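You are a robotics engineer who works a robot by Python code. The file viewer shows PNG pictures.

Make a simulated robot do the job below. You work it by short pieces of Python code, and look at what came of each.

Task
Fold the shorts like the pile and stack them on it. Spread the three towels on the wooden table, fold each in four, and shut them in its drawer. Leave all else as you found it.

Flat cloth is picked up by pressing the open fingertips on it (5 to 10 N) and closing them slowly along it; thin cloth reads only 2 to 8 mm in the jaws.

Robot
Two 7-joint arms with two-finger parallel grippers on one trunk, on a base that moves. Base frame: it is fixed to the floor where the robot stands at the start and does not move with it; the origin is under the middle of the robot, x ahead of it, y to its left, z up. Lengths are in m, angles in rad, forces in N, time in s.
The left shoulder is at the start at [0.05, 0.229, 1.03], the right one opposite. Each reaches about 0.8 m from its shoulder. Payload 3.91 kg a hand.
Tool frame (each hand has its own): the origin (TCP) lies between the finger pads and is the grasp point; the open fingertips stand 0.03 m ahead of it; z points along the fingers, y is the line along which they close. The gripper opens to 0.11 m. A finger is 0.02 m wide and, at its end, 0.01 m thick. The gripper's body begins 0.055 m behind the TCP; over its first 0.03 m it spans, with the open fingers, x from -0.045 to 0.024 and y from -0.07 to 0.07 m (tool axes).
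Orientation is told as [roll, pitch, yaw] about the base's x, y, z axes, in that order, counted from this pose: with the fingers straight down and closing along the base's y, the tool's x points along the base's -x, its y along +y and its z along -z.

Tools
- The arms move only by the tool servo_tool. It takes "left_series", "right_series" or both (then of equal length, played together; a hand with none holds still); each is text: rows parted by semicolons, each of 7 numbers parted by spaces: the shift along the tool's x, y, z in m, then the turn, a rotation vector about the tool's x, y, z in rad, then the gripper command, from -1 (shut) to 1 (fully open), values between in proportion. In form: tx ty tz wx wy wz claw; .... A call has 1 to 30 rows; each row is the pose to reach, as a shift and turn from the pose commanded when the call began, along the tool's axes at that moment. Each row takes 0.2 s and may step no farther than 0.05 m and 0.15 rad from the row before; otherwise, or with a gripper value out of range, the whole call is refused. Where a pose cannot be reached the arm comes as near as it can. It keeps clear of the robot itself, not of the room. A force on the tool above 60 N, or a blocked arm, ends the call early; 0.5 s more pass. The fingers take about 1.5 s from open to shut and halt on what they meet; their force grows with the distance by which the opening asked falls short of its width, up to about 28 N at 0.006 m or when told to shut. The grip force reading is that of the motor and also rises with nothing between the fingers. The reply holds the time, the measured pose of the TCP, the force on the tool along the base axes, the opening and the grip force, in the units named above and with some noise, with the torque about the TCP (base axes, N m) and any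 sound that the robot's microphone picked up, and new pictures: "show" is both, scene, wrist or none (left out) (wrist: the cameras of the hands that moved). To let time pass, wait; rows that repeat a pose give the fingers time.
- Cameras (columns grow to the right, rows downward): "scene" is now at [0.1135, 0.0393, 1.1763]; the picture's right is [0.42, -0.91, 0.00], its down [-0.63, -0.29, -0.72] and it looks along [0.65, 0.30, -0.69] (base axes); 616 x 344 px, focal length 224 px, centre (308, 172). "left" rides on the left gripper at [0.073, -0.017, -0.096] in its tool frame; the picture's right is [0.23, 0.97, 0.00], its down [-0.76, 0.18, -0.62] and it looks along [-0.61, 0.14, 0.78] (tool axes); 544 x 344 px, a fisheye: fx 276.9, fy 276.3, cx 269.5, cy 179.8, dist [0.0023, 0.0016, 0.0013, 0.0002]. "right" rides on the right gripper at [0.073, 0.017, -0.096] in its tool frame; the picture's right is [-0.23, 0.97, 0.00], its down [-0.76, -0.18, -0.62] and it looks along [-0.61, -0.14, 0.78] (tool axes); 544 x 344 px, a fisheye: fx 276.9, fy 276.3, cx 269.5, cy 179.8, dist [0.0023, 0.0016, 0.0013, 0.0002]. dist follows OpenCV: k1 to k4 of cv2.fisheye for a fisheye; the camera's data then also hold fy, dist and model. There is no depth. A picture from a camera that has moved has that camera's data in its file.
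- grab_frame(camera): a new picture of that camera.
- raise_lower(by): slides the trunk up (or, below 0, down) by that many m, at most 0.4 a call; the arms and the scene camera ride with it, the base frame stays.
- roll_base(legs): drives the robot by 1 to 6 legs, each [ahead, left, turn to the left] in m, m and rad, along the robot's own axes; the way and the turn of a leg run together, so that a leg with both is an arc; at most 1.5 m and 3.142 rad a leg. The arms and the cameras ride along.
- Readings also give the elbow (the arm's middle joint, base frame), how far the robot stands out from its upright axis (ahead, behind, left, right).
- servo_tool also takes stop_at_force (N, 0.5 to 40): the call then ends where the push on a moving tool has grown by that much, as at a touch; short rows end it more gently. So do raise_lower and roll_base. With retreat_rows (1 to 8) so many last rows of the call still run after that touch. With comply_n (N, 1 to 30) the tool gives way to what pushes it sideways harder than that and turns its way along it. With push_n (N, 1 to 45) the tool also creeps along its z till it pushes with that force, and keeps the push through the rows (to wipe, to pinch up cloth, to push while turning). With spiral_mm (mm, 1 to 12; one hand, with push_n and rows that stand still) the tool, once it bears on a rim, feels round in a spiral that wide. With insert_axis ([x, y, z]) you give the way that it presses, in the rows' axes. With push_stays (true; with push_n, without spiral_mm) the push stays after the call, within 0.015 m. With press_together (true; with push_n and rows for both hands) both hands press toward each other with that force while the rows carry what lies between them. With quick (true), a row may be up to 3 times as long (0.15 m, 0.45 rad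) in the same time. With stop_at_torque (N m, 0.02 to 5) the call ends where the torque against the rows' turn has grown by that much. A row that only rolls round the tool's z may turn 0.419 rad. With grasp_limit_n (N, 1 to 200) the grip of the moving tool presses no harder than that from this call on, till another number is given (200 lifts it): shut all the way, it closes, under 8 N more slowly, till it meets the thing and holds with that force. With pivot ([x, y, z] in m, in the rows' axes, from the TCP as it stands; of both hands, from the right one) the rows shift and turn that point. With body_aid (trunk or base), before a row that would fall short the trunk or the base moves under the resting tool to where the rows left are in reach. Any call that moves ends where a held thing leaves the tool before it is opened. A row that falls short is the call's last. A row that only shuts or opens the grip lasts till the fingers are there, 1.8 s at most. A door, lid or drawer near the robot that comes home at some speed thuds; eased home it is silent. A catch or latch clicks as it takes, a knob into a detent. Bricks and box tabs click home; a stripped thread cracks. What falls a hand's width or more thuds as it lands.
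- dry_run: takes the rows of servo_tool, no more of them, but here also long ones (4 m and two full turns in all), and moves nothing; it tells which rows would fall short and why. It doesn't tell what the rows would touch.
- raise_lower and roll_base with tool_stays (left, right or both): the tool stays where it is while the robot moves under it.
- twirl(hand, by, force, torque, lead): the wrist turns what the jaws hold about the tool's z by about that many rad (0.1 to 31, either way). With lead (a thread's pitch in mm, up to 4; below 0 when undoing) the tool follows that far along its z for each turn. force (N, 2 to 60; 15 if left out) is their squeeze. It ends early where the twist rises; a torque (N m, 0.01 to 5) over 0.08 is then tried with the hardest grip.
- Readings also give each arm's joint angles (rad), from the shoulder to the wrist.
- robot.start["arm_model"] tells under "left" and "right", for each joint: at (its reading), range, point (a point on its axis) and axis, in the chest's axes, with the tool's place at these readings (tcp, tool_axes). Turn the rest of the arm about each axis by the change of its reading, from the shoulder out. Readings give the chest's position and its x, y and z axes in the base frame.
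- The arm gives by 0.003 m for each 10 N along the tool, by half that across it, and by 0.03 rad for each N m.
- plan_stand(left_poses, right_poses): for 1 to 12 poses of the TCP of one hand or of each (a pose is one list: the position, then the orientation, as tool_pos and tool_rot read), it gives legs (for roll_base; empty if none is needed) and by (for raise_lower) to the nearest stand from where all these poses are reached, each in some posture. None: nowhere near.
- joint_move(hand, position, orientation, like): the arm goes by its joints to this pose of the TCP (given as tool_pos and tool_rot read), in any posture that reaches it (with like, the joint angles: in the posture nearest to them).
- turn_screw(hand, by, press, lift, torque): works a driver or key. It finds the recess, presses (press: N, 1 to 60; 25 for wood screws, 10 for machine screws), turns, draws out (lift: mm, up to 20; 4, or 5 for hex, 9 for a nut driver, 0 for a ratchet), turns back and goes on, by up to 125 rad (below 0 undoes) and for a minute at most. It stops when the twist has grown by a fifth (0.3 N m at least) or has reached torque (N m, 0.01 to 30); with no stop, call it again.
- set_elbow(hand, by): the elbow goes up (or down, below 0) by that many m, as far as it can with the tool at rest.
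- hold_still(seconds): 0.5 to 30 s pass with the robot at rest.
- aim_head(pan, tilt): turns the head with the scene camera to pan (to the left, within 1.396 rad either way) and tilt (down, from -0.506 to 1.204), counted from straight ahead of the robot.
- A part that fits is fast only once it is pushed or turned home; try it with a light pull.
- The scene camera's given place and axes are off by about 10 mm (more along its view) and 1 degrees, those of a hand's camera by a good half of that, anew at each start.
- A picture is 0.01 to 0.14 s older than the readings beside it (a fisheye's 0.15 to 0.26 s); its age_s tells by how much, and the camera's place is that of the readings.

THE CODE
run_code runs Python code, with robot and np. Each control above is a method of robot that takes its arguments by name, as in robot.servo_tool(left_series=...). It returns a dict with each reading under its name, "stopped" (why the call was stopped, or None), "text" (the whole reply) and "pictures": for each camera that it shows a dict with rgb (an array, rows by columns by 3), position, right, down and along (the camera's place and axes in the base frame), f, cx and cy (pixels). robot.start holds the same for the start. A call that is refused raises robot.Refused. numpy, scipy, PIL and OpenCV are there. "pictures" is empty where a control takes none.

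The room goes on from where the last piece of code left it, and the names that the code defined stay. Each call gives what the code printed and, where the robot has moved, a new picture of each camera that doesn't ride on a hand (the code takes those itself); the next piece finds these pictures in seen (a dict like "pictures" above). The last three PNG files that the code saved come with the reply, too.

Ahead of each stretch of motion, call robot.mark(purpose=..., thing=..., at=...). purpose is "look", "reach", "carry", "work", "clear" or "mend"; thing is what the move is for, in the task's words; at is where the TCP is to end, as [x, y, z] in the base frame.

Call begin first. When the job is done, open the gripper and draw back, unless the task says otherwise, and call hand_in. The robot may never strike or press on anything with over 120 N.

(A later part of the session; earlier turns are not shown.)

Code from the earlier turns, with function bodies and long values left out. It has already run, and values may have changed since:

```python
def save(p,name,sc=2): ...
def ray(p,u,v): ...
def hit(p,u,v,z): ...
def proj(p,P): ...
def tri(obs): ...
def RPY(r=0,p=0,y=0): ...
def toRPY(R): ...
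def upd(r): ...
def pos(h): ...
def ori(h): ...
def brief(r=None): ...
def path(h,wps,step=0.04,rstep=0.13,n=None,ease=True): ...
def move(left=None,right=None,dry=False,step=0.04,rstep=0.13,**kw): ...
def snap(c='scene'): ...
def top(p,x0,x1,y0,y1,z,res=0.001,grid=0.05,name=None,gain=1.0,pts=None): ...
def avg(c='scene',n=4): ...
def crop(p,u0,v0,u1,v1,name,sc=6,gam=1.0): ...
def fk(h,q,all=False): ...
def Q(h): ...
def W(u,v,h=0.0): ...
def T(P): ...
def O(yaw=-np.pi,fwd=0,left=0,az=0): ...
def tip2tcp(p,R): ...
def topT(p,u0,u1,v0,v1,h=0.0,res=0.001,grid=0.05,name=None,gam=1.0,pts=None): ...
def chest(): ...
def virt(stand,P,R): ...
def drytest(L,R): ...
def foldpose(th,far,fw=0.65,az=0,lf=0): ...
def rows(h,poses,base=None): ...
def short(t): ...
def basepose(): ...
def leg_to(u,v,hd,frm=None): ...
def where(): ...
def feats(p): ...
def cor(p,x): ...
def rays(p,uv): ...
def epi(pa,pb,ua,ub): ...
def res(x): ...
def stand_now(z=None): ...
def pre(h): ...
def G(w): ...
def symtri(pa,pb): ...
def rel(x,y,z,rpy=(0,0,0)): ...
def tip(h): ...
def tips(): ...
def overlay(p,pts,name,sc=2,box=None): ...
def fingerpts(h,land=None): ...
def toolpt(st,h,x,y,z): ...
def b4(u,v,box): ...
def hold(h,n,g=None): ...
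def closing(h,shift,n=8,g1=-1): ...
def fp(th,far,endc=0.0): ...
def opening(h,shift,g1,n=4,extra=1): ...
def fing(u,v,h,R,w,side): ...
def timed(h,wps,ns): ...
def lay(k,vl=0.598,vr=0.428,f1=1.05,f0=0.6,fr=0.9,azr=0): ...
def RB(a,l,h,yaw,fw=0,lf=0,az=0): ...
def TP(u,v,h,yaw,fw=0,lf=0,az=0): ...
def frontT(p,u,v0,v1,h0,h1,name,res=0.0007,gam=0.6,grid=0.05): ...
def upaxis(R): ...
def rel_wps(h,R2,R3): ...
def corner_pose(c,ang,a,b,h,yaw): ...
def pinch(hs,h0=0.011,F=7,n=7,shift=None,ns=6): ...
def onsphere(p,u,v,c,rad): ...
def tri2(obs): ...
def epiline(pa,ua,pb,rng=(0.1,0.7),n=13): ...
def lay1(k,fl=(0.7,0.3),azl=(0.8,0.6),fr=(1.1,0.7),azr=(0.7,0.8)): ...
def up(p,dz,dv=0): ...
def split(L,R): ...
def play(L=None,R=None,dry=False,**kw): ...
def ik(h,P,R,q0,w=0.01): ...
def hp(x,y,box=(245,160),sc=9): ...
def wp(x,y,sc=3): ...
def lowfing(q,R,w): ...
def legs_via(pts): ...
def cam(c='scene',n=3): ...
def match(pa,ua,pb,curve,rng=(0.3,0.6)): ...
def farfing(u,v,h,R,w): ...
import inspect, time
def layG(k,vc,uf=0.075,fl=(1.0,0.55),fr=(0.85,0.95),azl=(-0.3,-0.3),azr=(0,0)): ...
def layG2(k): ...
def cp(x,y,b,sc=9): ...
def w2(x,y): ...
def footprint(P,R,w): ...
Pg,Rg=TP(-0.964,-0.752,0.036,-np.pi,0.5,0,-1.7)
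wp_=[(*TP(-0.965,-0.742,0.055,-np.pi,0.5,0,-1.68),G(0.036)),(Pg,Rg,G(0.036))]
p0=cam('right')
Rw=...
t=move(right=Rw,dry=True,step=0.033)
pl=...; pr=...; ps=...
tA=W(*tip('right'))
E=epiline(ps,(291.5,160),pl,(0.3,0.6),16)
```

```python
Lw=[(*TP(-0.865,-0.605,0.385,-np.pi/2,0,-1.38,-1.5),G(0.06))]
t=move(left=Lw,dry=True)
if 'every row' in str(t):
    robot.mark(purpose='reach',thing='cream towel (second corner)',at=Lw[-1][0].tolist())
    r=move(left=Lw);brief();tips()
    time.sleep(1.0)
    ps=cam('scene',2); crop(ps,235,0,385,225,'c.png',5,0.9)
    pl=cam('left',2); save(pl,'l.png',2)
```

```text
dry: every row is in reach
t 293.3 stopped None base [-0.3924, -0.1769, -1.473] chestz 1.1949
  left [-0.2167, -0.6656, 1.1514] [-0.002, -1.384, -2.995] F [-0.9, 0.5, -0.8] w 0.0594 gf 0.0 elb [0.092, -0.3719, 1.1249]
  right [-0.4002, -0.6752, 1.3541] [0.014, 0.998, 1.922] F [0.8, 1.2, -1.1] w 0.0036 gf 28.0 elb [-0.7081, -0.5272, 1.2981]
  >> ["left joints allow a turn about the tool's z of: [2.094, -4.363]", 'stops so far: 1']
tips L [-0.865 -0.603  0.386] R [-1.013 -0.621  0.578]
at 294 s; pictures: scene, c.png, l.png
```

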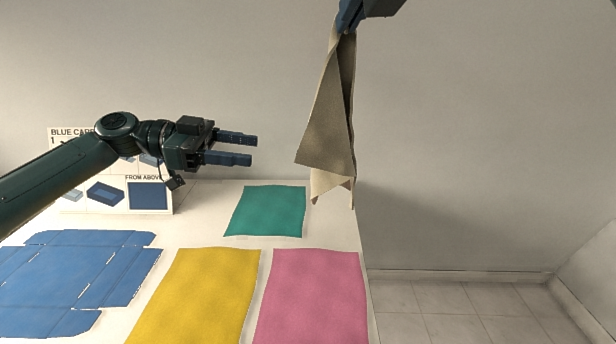

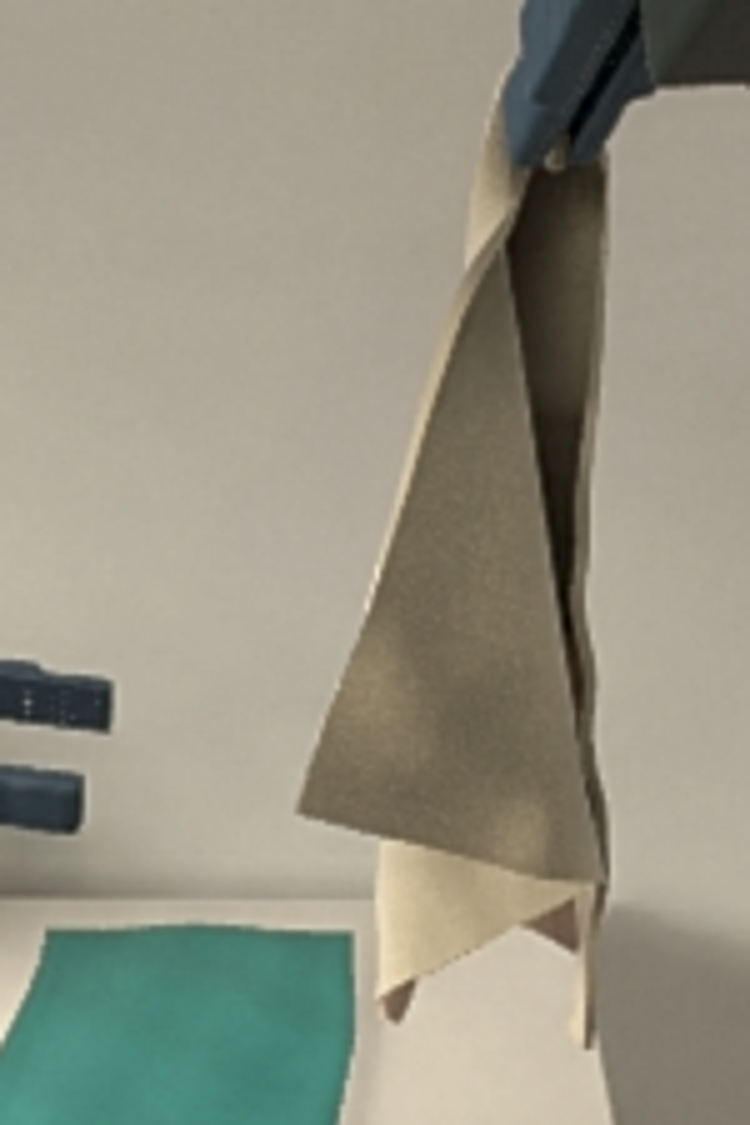

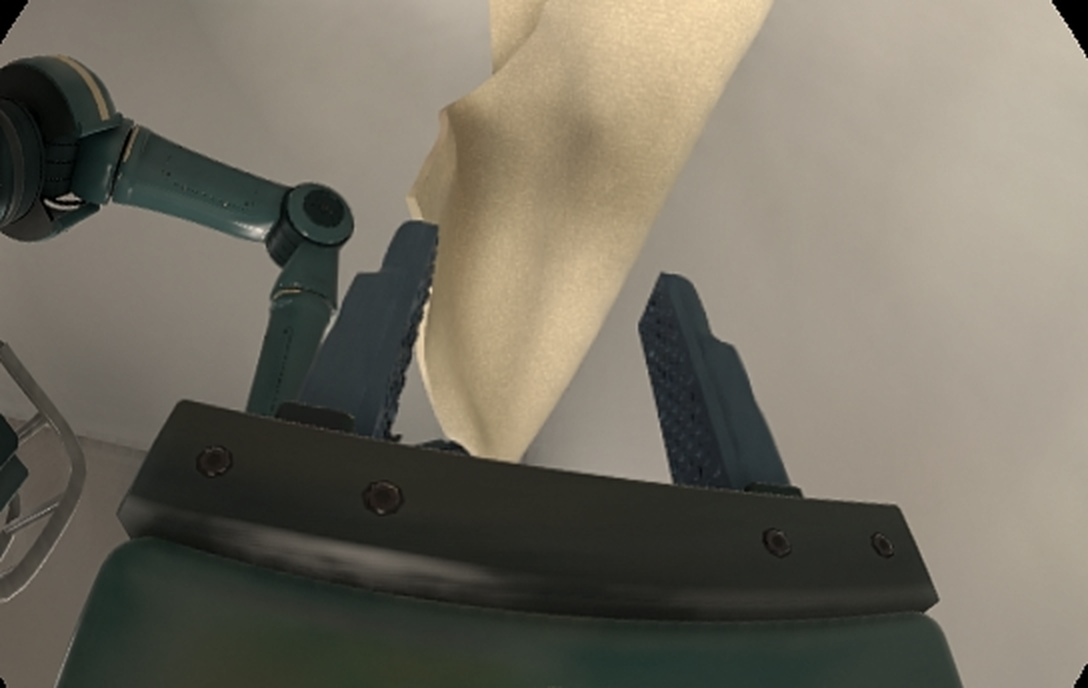

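```python
ps=cam('scene',1);pl=cam('left',1);ps2=cam('scene',1)
crop(ps,235,0,385,225,'c.png',5,0.9);crop(pl,160,20,300,200,'c2.png',6,1.0)
print(tri2([(ps,235+297/5-.5,813/5-.5),(pl,203.5,99)]))
print(tri2([(ps,235+590/5-.5,885/5-.5),(pl,221.5,55)]))
```

```text
(array([-0.939, -0.56 ,  0.39 ]), [[0.2, 1.2], [1.0, 2.4]])
(array([-1.039, -0.563,  0.36 ]), [[0.0, 0.6], [0.4, 0.8]])
at 294 s; pictures: c.png, c2.png
```

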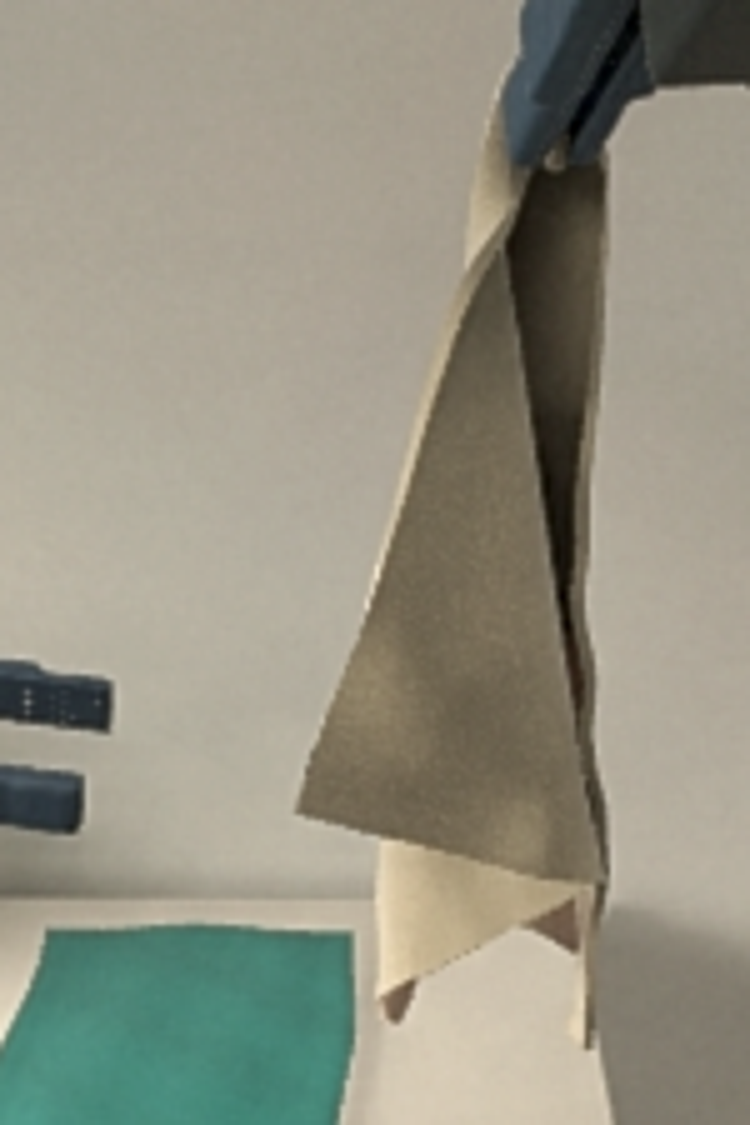

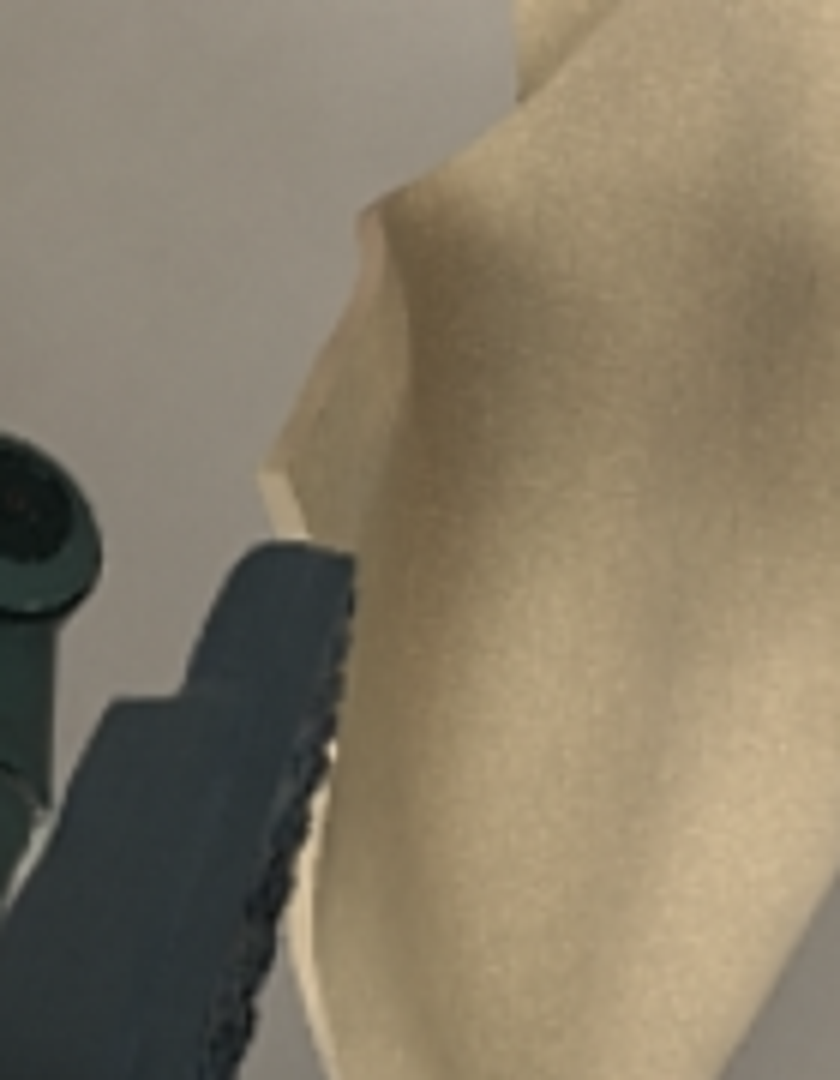

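```python
Lw=[(*TP(-0.915,-0.567,0.409,-np.pi/2,0,-1.3,-1.55),G(0.05)),(*TP(-0.968,-0.565,0.397,-np.pi/2,0,-1.3,-1.55),G(0.04))]
t=move(left=Lw,dry=True,step=0.025)
if 'every row' in str(t):
    robot.mark(purpose='reach',thing='cream towel (second corner)',at=Lw[-1][0].tolist())
    r=move(left=Lw,step=0.025);brief();tips()
    ps=cam('scene',1); crop(ps,235,60,385,225,'c.png',5,0.9)
    pl=cam('left',1); save(pl,'l.png',2)
```

```text
dry: every row is in reach
t 296.2 stopped None base [-0.3924, -0.177, -1.473] chestz 1.1949
  left [-0.3222, -0.6371, 1.1644] [0.019, -1.3, -3.06] F [-1.1, 0.6, -0.9] w 0.0399 gf 0.0 elb [0.0669, -0.4109, 1.1469]
  right [-0.4004, -0.6755, 1.3547] [0.014, 0.998, 1.922] F [0.9, 1.1, -1.2] w 0.0036 gf 28.0 elb [-0.7081, -0.5272, 1.2981]
  >> ["left joints allow a turn about the tool's z of: [2.269, -4.189]", 'stops so far: 1']
tips L [-0.968 -0.565  0.396] R [-1.013 -0.621  0.578]
at 297 s; pictures: scene, c.png, l.png
```

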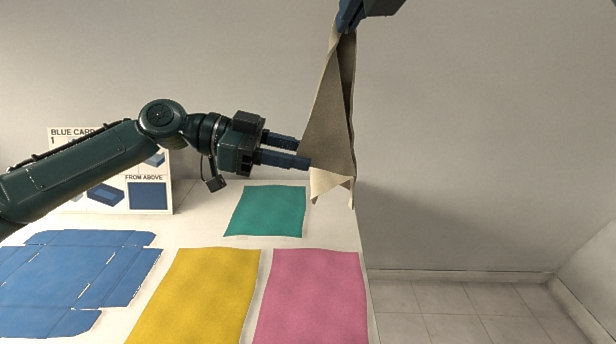

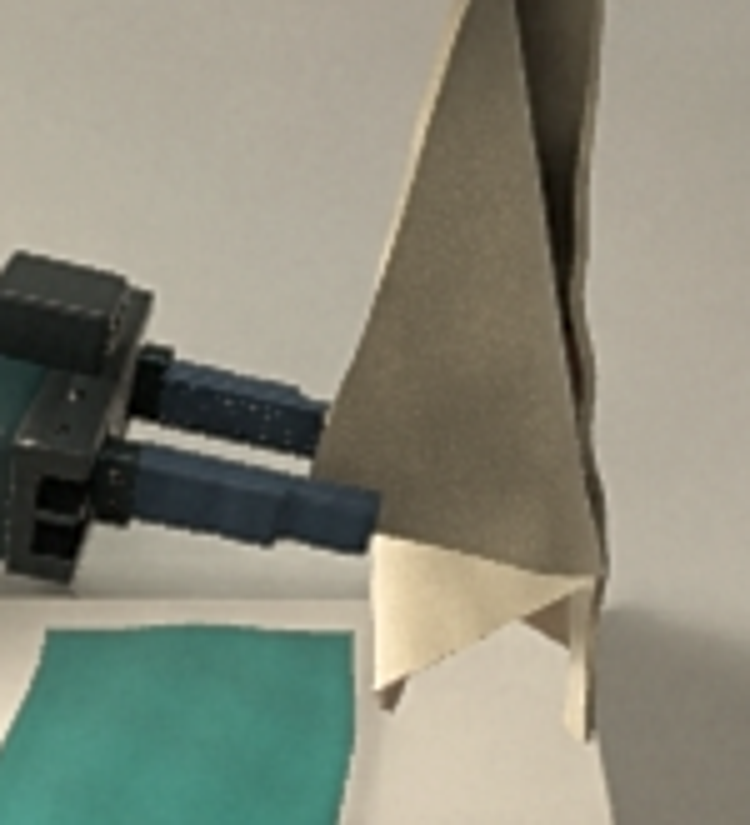

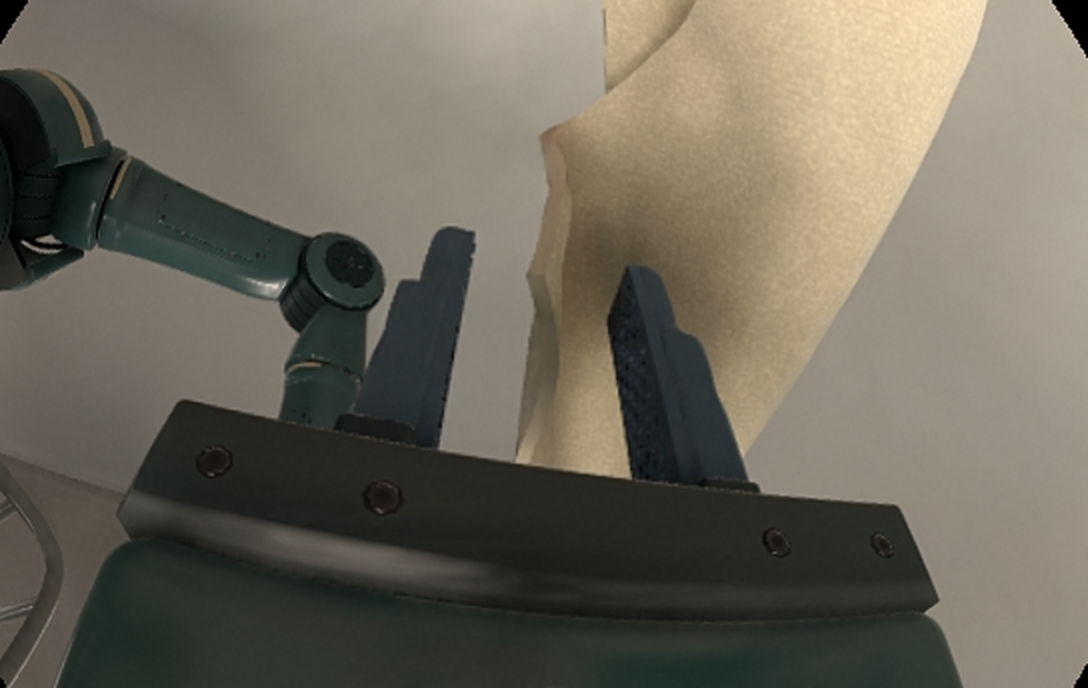

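```python
robot.mark(purpose='reach',thing='cream towel (second corner)',at=pos('left').tolist())
r=play(closing('left',[0,0,0],4),None);brief()
if r['left_grip_width']>0.002:
    Lw=[(*RB(0.49,0.08,0.43,-np.pi/2,0.4,-0.8,0),-1),(*RB(0.52,0.11,0.5,-np.pi/2,0.85,-0.15,0),-1)]
    Rw=[(*RB(0.52,-0.06,0.55,-np.pi,1.0,0,0.35),-1),(*RB(0.52,-0.095,0.5,-np.pi,1.0,0,0.5),-1)]
    L_=timed('left',Lw,[5,6]);R_=timed('right',Rw,[5,6])
    print([round(float(np.linalg.norm((a[0]+0.03*a[1][:,2])-(b[0]+0.03*b[1][:,2]))),3) for a,b in zip(L_,R_)])
    t=play(L_,R_,dry=True)
    if 'every row' in str(t):
        robot.mark(purpose='work',thing='cream towel (spread)',at=Lw[-1][0].tolist())
        r=play(L_,R_);brief();tips()
        ps=cam('scene',2); save(ps,'s.png',2)
        pl=cam('left',1); save(pl,'l.png',2)
        pr=cam('right',1); save(pr,'r.png',2)
```

```text
t 303.7 stopped None base [-0.3924, -0.177, -1.473] chestz 1.1949
  left [-0.3227, -0.6373, 1.1644] [0.019, -1.3, -3.06] F [-1.1, 0.3, -0.9] w 0.0033 gf 10.9 elb [0.0659, -0.4119, 1.1468]
  right [-0.4004, -0.6755, 1.3547] [0.014, 0.998, 1.922] F [1.1, 1.2, -1.1] w 0.0036 gf 28.1 elb [-0.7081, -0.5272, 1.2981]
  >> ["left joints allow a turn about the tool's z of: [2.269, -4.189]", 'stops so far: 1']
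[0.192, 0.19, 0.189, 0.189, 0.187, 0.184, 0.183, 0.185, 0.189, 0.196, 0.205]
dry: every row is in reach
t 306.5 stopped None base [-0.3924, -0.1769, -1.473] chestz 1.1944
  left [-0.2305, -0.6613, 1.2799] [0.85, -0.132, -3.098] F [-1.6, 0.7, -0.6] w 0.0033 gf 9.9 elb [0.0437, -0.399, 1.325]
  right [-0.4505, -0.6824, 1.2761] [-0.009, 1.006, 2.154] F [1.5, 1.2, -0.8] w 0.0036 gf 27.9 elb [-0.7941, -0.5019, 1.223]
  >> ["left joints allow a turn about the tool's z of: [2.618, -3.316]", "right joints allow a turn about the tool's z of: [5.76, -0.524]", 'stops so far: 1']
tips L [-0.853 -0.619  0.5  ] R [-1.058 -0.622  0.5  ]
at 308 s; pictures: scene, s.png, l.png, r.png
```

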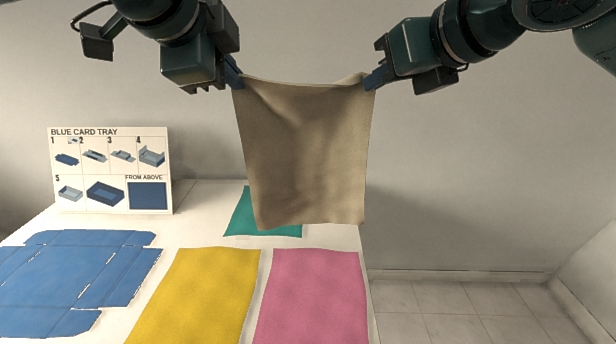

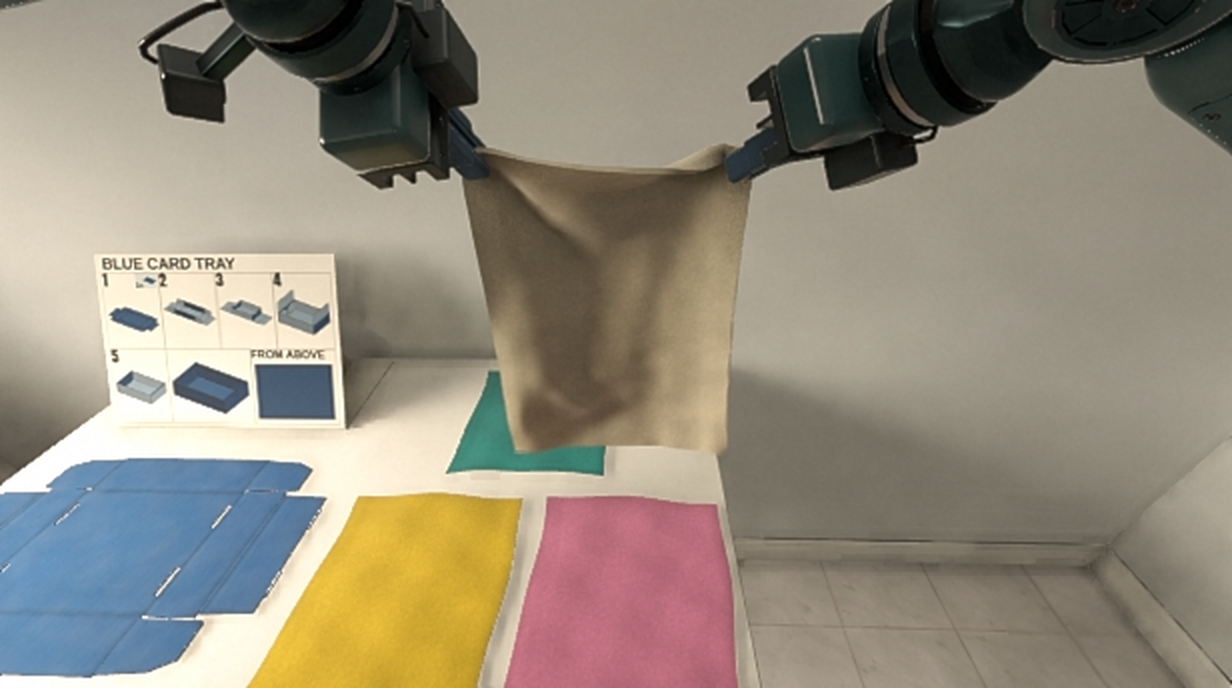

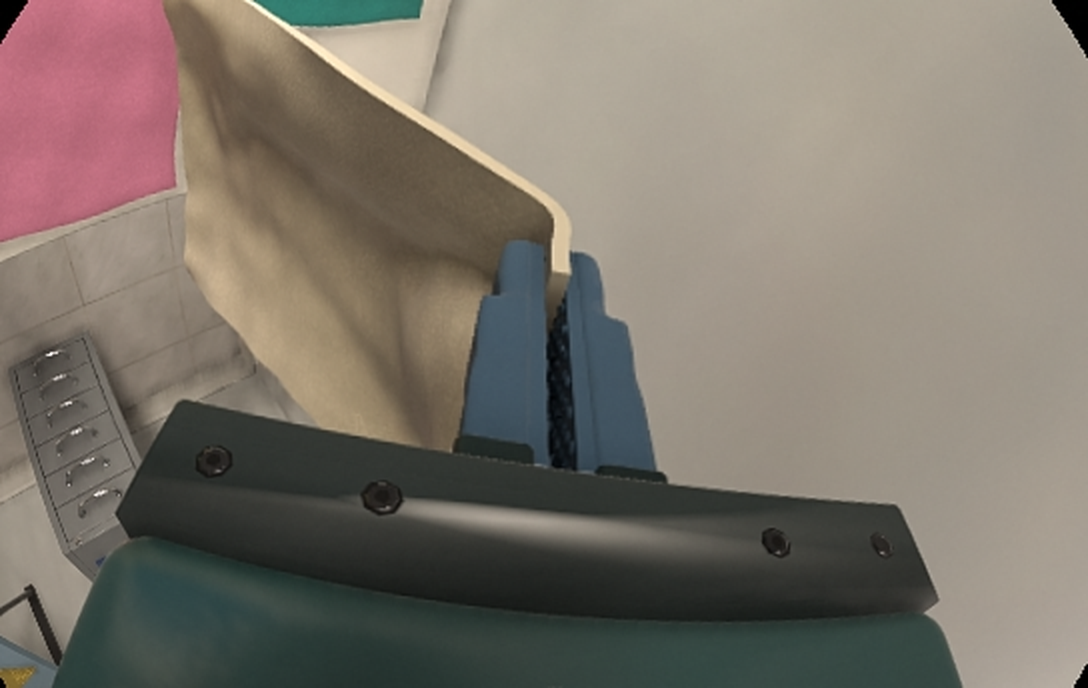

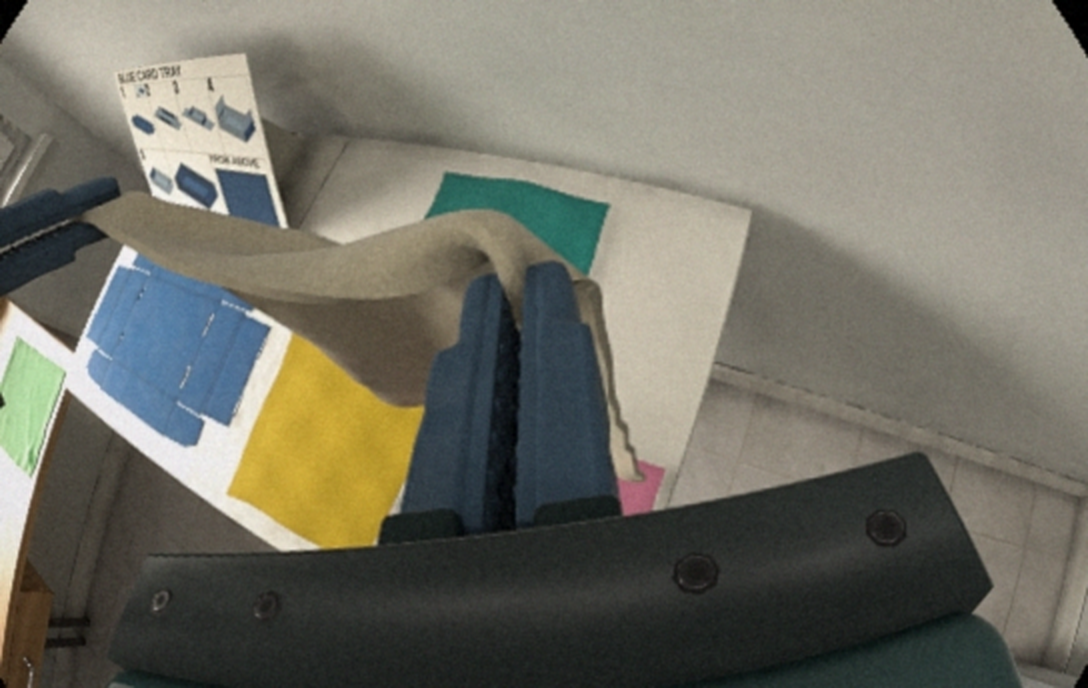

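```python
lg=legs_via([(-0.62,0.06,-0.8),(-0.25,0.08,-0.1)]);print(lg)
robot.mark(purpose='carry',thing='cream towel',at=W(0.27,0.03,0.5).tolist())
r=upd(robot.roll_base(legs=lg));where();print(r['stopped']);brief();tips()
ps=cam('scene'); save(ps,'s.png',2)
topT(ps,0.0,0.7,-0.5,0.7,name='t.png',gam=0.8,res=0.001)
```

```text
[[-0.013214754703956305, 0.39650784942279016, 0.7535505124504676], [0.33118654755658344, 0.18265257176370248, 0.7000000000000001]]
stand u,v,hd,z -0.25 0.075 -0.1 1.1946 odo [0.3116, 0.0548, -0.02]
None
t 314.6 stopped None base [0.3116, 0.0548, -0.02] chestz 1.1946
  left [0.8137, 0.1584, 1.2795] [0.857, -0.131, -1.647] F [-0.9, -1.7, -0.8] w 0.0033 gf 10.8 elb [0.5861, 0.4619, 1.3241]
  right [0.8089, -0.0623, 1.2759] [-0.01, 1.003, -2.67] F [-0.8, 1.1, -0.9] w 0.0033 gf 27.9 elb [0.589, -0.382, 1.2219]
  >> ['stops so far: 1']
tips L [0.278 0.133 0.5  ] R [ 0.257 -0.071  0.5  ]
at 315 s; pictures: scene, s.png, t.png
```

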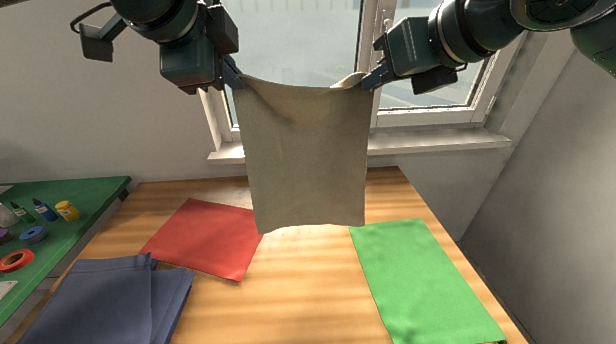

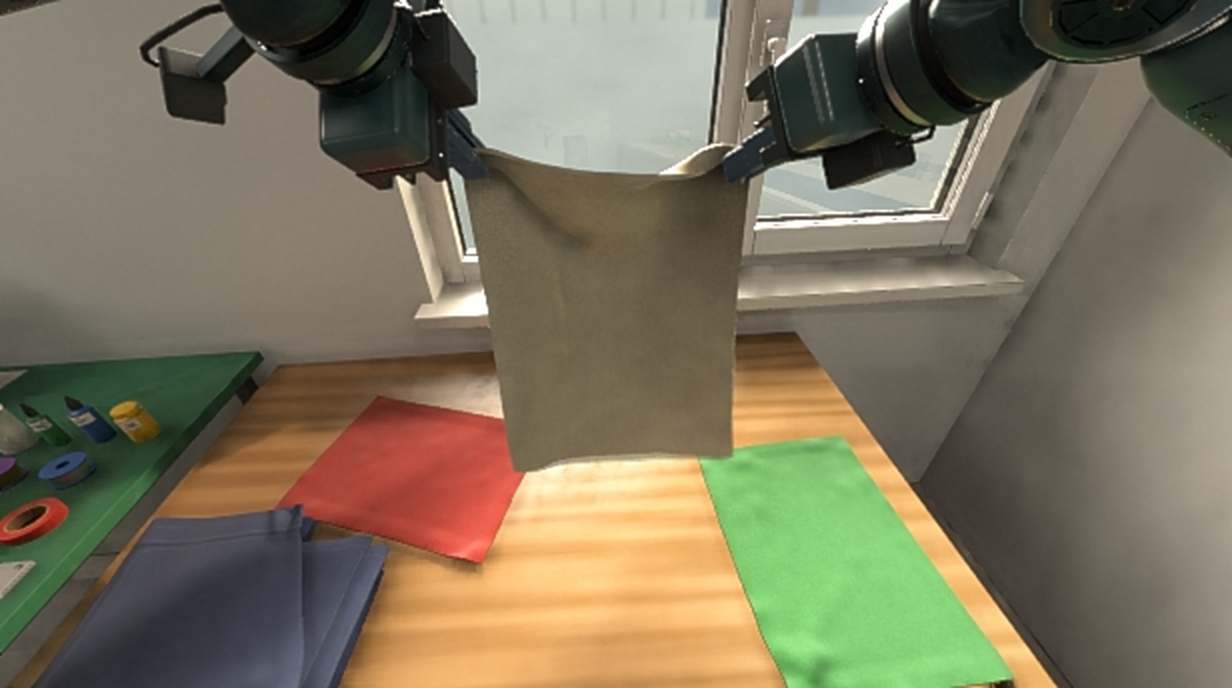

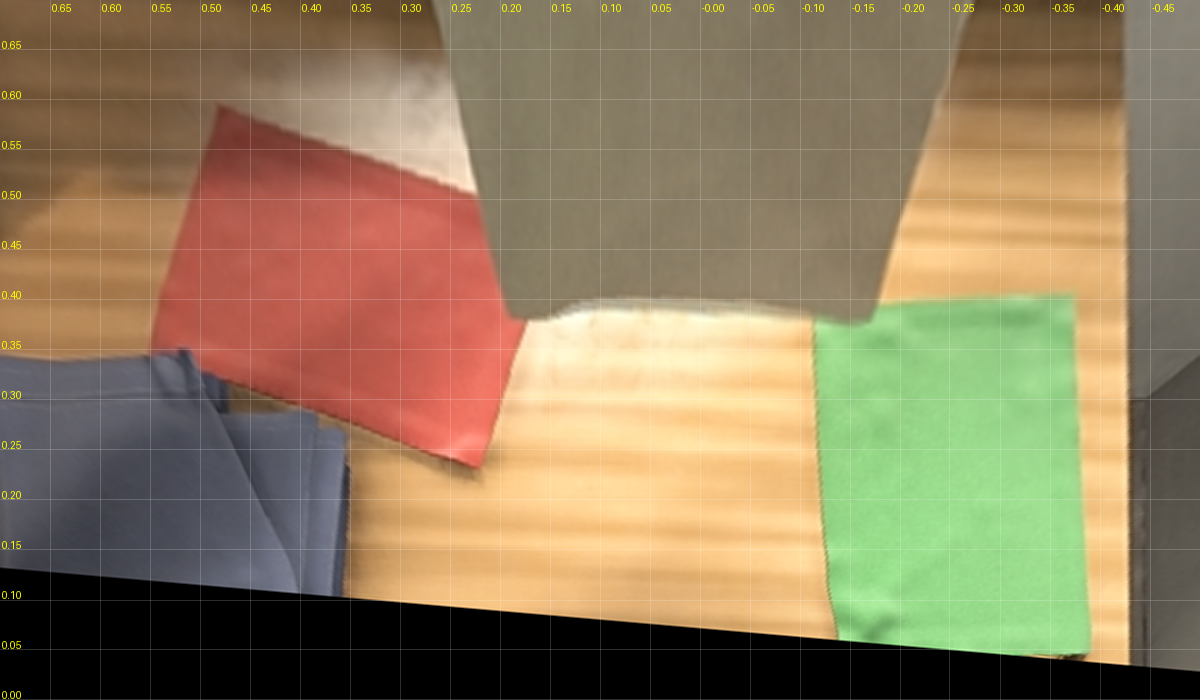

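```python
az_=-0.1;d_=np.array([np.cos(az_),np.sin(az_)]);n_=np.array([-np.sin(az_),np.cos(az_)]);c_=np.array([0.086,0.052])
def layC(k,h0=0.36):
    s=0.375*(1-k);h=0.025+(h0-0.025)*(1-k);m=lambda a,b:a+(b-a)*k
    a=c_+s*d_+0.108*n_;b=c_+s*d_-0.108*n_
    return TP(a[0],a[1],h,-np.pi/2,m(0.85,0.85),-0.15*(1-k),az_),TP(b[0],b[1],h,-np.pi,m(0.95,0.55),0,m(0.4,0.7))
a1,b1=layC(0.02,0.43);a0,b0=layC(0)
ks=np.linspace(0.05,1,17)
L_=timed('left',[(*a1,-1),(*a0,-1)],[8,3])+[(*layC(k)[0],-1) for k in ks]
R_=timed('right',[(*b1,-1),(*b0,-1)],[8,3])+[(*layC(k)[1],-1) for k in ks]
t=play(L_,R_,dry=True)
if 'every row' in str(t):
    robot.mark(purpose='work',thing='cream towel (spread)',at=L_[-1][0].tolist())
    r=play(L_,R_);brief();tips()
    r=upd(robot.aim_head(pan=0,tilt=0.8))
    ps=cam('scene'); save(ps,'s.png',2)
    topT(ps,0.0,0.65,-0.3,0.4,name='t.png',gam=0.9)
    pr=cam('right'); save(pr,'r.png',2)
```

```text
dry: every row is in reach
t 323.1 stopped None base [0.312, 0.0549, -0.02] chestz 1.1947
  left [0.6308, 0.1666, 0.8047] [0.855, 0.0, -1.595] F [-0.5, -1.9, -0.5] w 0.0033 gf 11.2 elb [0.5929, 0.4302, 1.0381]
  right [0.6372, -0.0601, 0.8106] [-0.002, 0.552, -2.361] F [-0.9, 1.1, -0.6] w 0.0033 gf 27.1 elb [0.4869, -0.4119, 1.04]
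  >> ["left joints allow a turn about the tool's z of: [3.84, -3.316]", "right joints allow a turn about the tool's z of: [4.887, -1.571]", 'stops so far: 1']
tips L [0.097 0.159 0.025] R [ 0.075 -0.055  0.025]
at 324 s; pictures: scene, s.png, t.png, r.png
```

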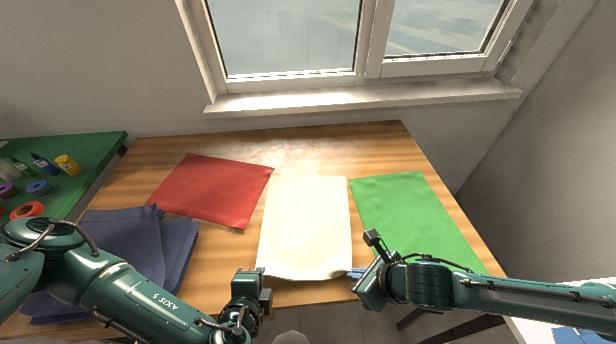

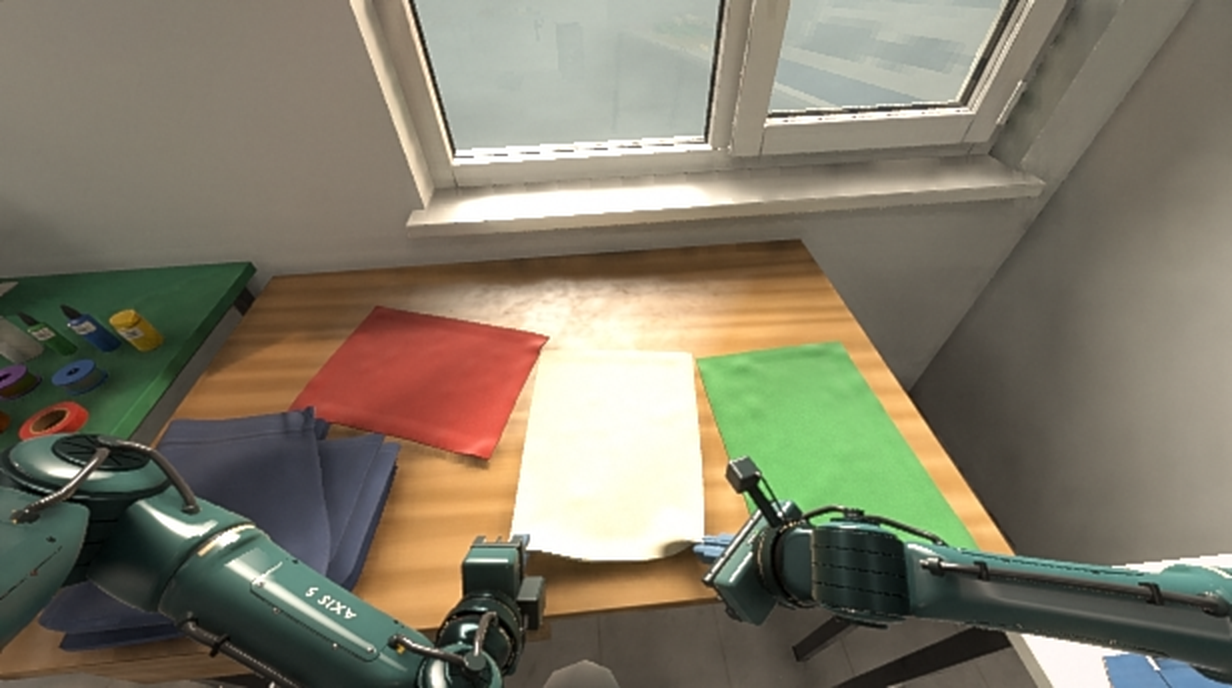

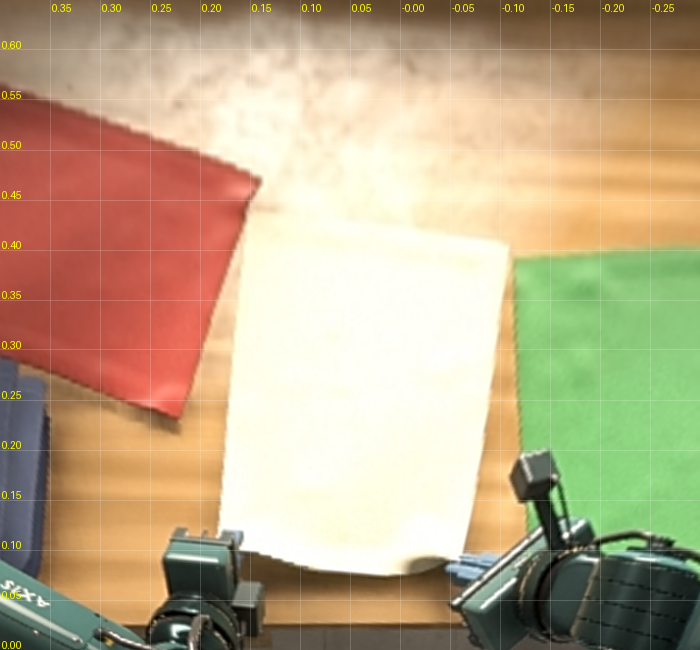

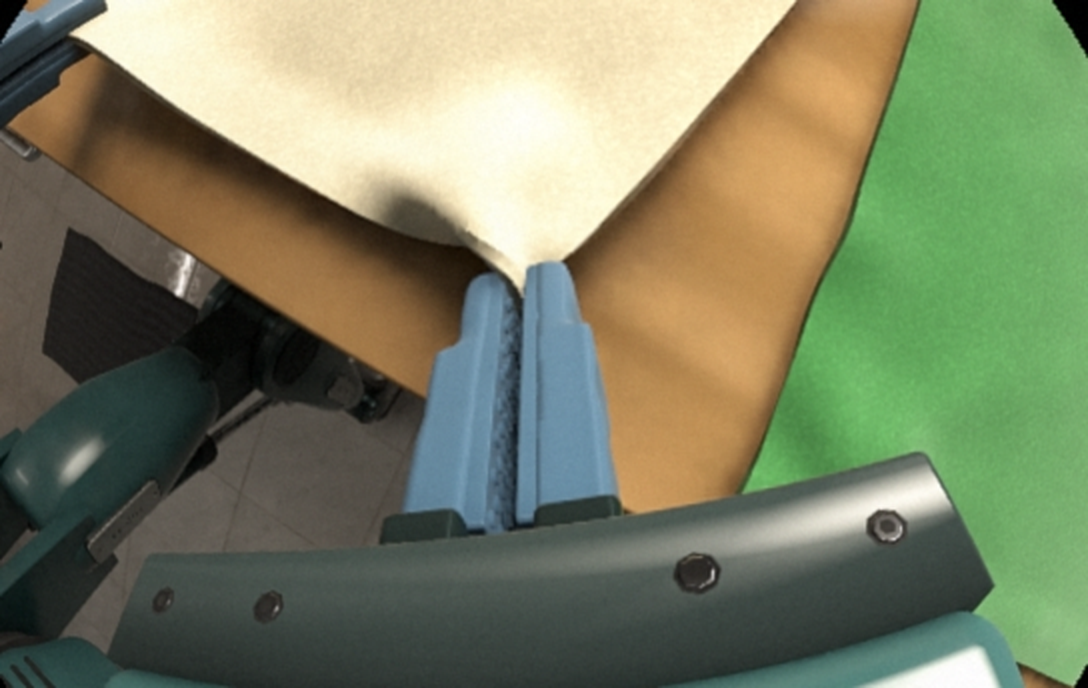

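```python
Rl1=O(-np.pi/2,0.8,0,-0.1)
Lw=[(lowfing((0.092,0.161,0.019),Rl1,0.004),Rl1,-1),(lowfing((0.088,0.162,0.016),Rl1,0.024),Rl1,G(0.024)),(lowfing((0.088,0.162,0.016),Rl1,0.024),Rl1,G(0.024)),(lowfing((0.083,0.203,0.02),Rl1,0.024),Rl1,G(0.024)),(*TP(0.2,0.24,0.17,-2.4,0.5,0,-0.1),G(0.05))]
Rw=[(*TP(0.068,-0.055,0.015,-np.pi,0.45,0,0.7),-1),(*TP(0.066,-0.056,0.013,-np.pi,0.45,0,0.7),G(0.035)),(*TP(0.066,-0.056,0.013,-np.pi,0.45,0,0.7),G(0.045)),(*TP(0.05,-0.07,0.05,-np.pi,0.45,0,0.6),G(0.05)),(*TP(0.06,-0.12,0.15,-np.pi,0.3,0,0.2),G(0.05))]
ns=[2,3,2,3,7]
L_=timed('left',Lw,ns);R_=timed('right',Rw,ns)
t=play(L_,R_,dry=True)
if 'every row' in str(t):
    robot.mark(purpose='clear',thing='cream towel',at=L_[-1][0].tolist())
    r=play(L_,R_);brief();tips()
    ps=cam('scene'); save(ps,'s.png',2)
    topT(ps,0.0,0.65,-0.3,0.4,name='t.png',gam=1.3)
    pr=cam('right'); save(pr,'r.png',2)
```

```text
dry: every row is in reach
t 328.2 stopped None base [0.3119, 0.0549, -0.02] chestz 1.1945
  left [0.7353, 0.2555, 0.9562] [0.354, 0.359, -2.352] F [-1.4, -2.5, -1.9] w 0.0502 gf 0.1 elb [0.56, 0.5248, 1.2308]
  right [0.6299, -0.1172, 0.9385] [0.005, 0.304, -2.866] F [-1.3, 1.3, -0.7] w 0.0498 gf 0.1 elb [0.511, -0.423, 1.086]
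  >> ["left joints allow a turn about the tool's z of: [2.269, -4.189]", "right joints allow a turn about the tool's z of: [5.411, -1.047]", 'stops so far: 1']
tips L [0.2  0.24 0.17] R [ 0.06 -0.12  0.15]
at 328 s; pictures: scene, s.png, t.png, r.png
```

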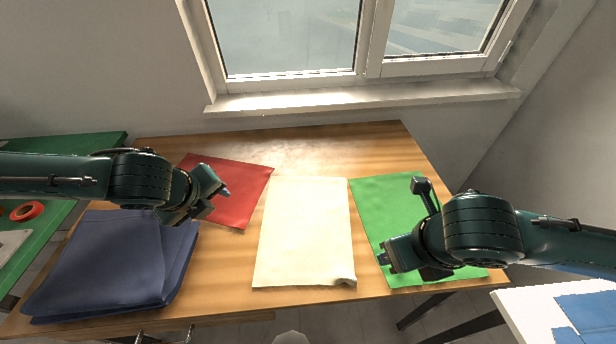

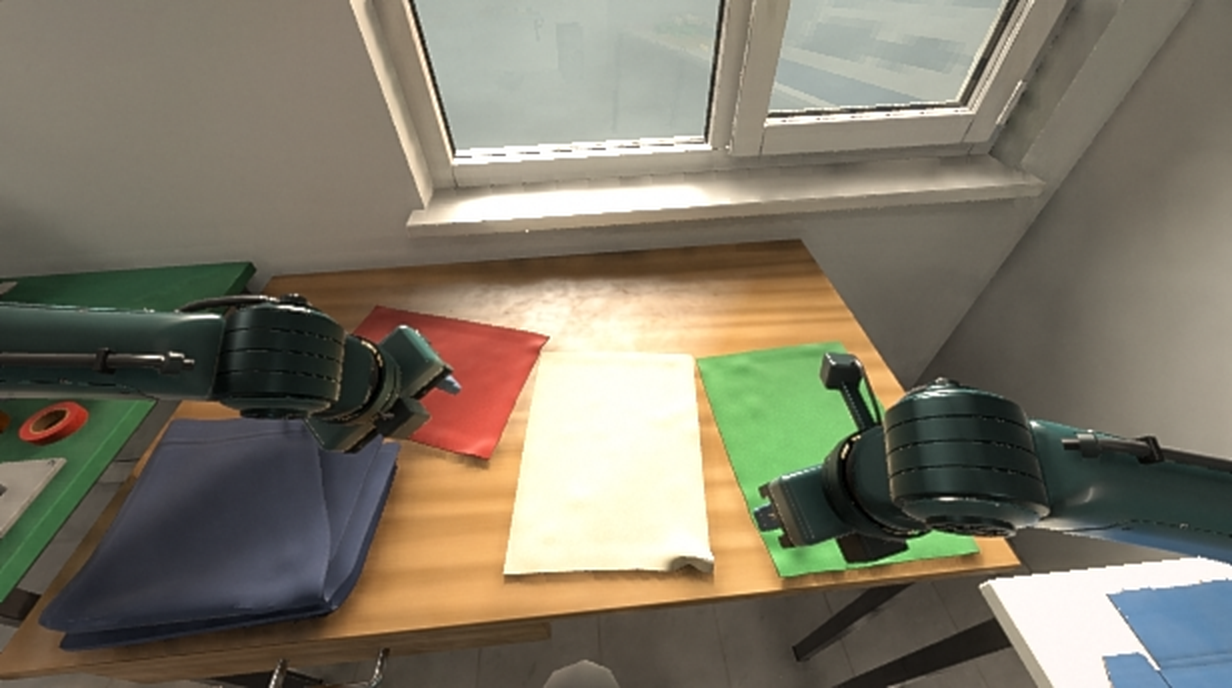

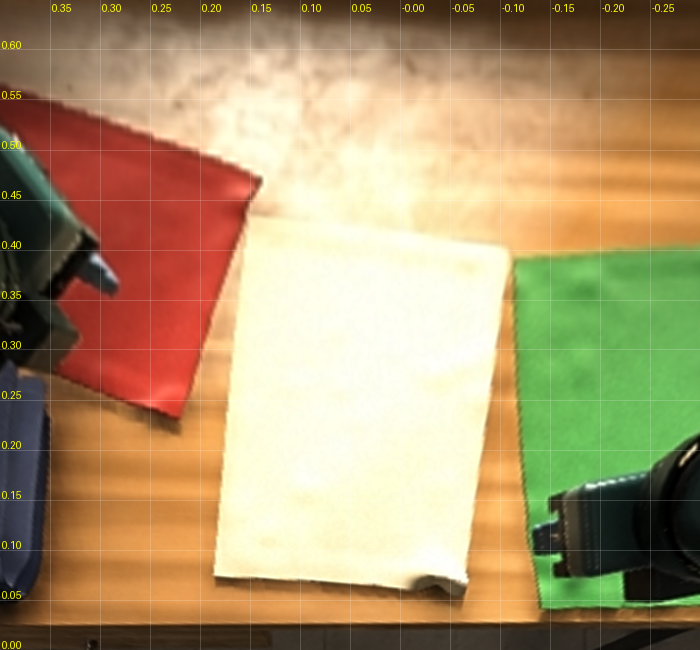

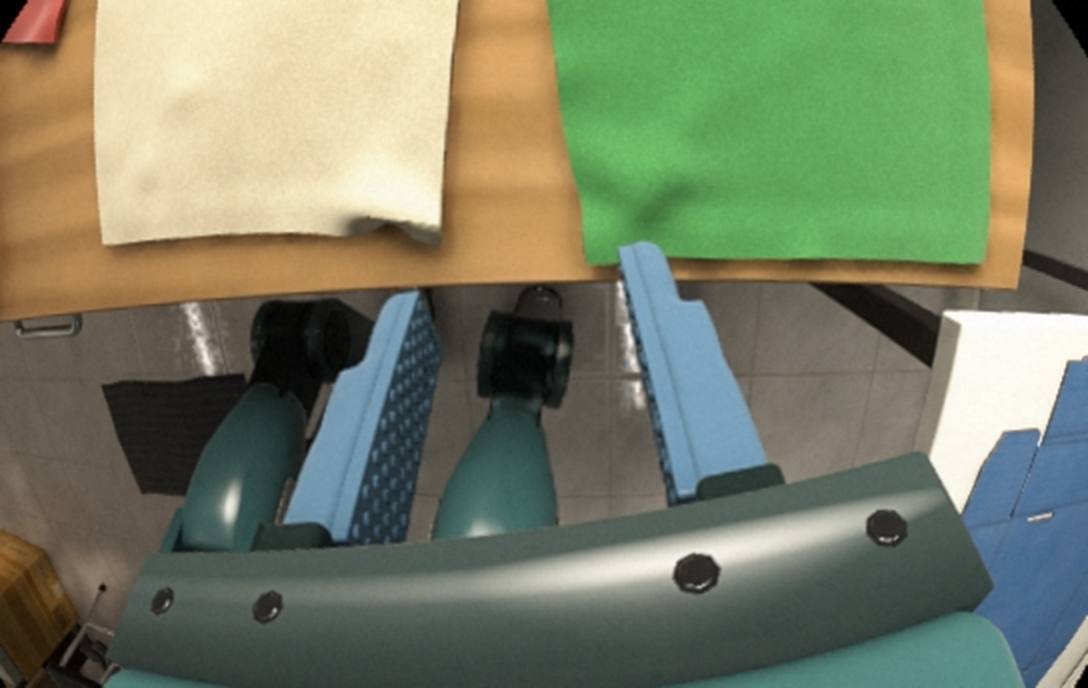

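```python
PS3=ps;PR3=pr;pl=cam('left');PL3=pl;save(pl,'l.png',2)
crop(ps,320,262,372,296,'c.png',16,1.2);crop(pr,160,90,235,132,'c2.png',12,1.2)
```

```text
at 328 s; pictures: l.png, c.png, c2.png
```

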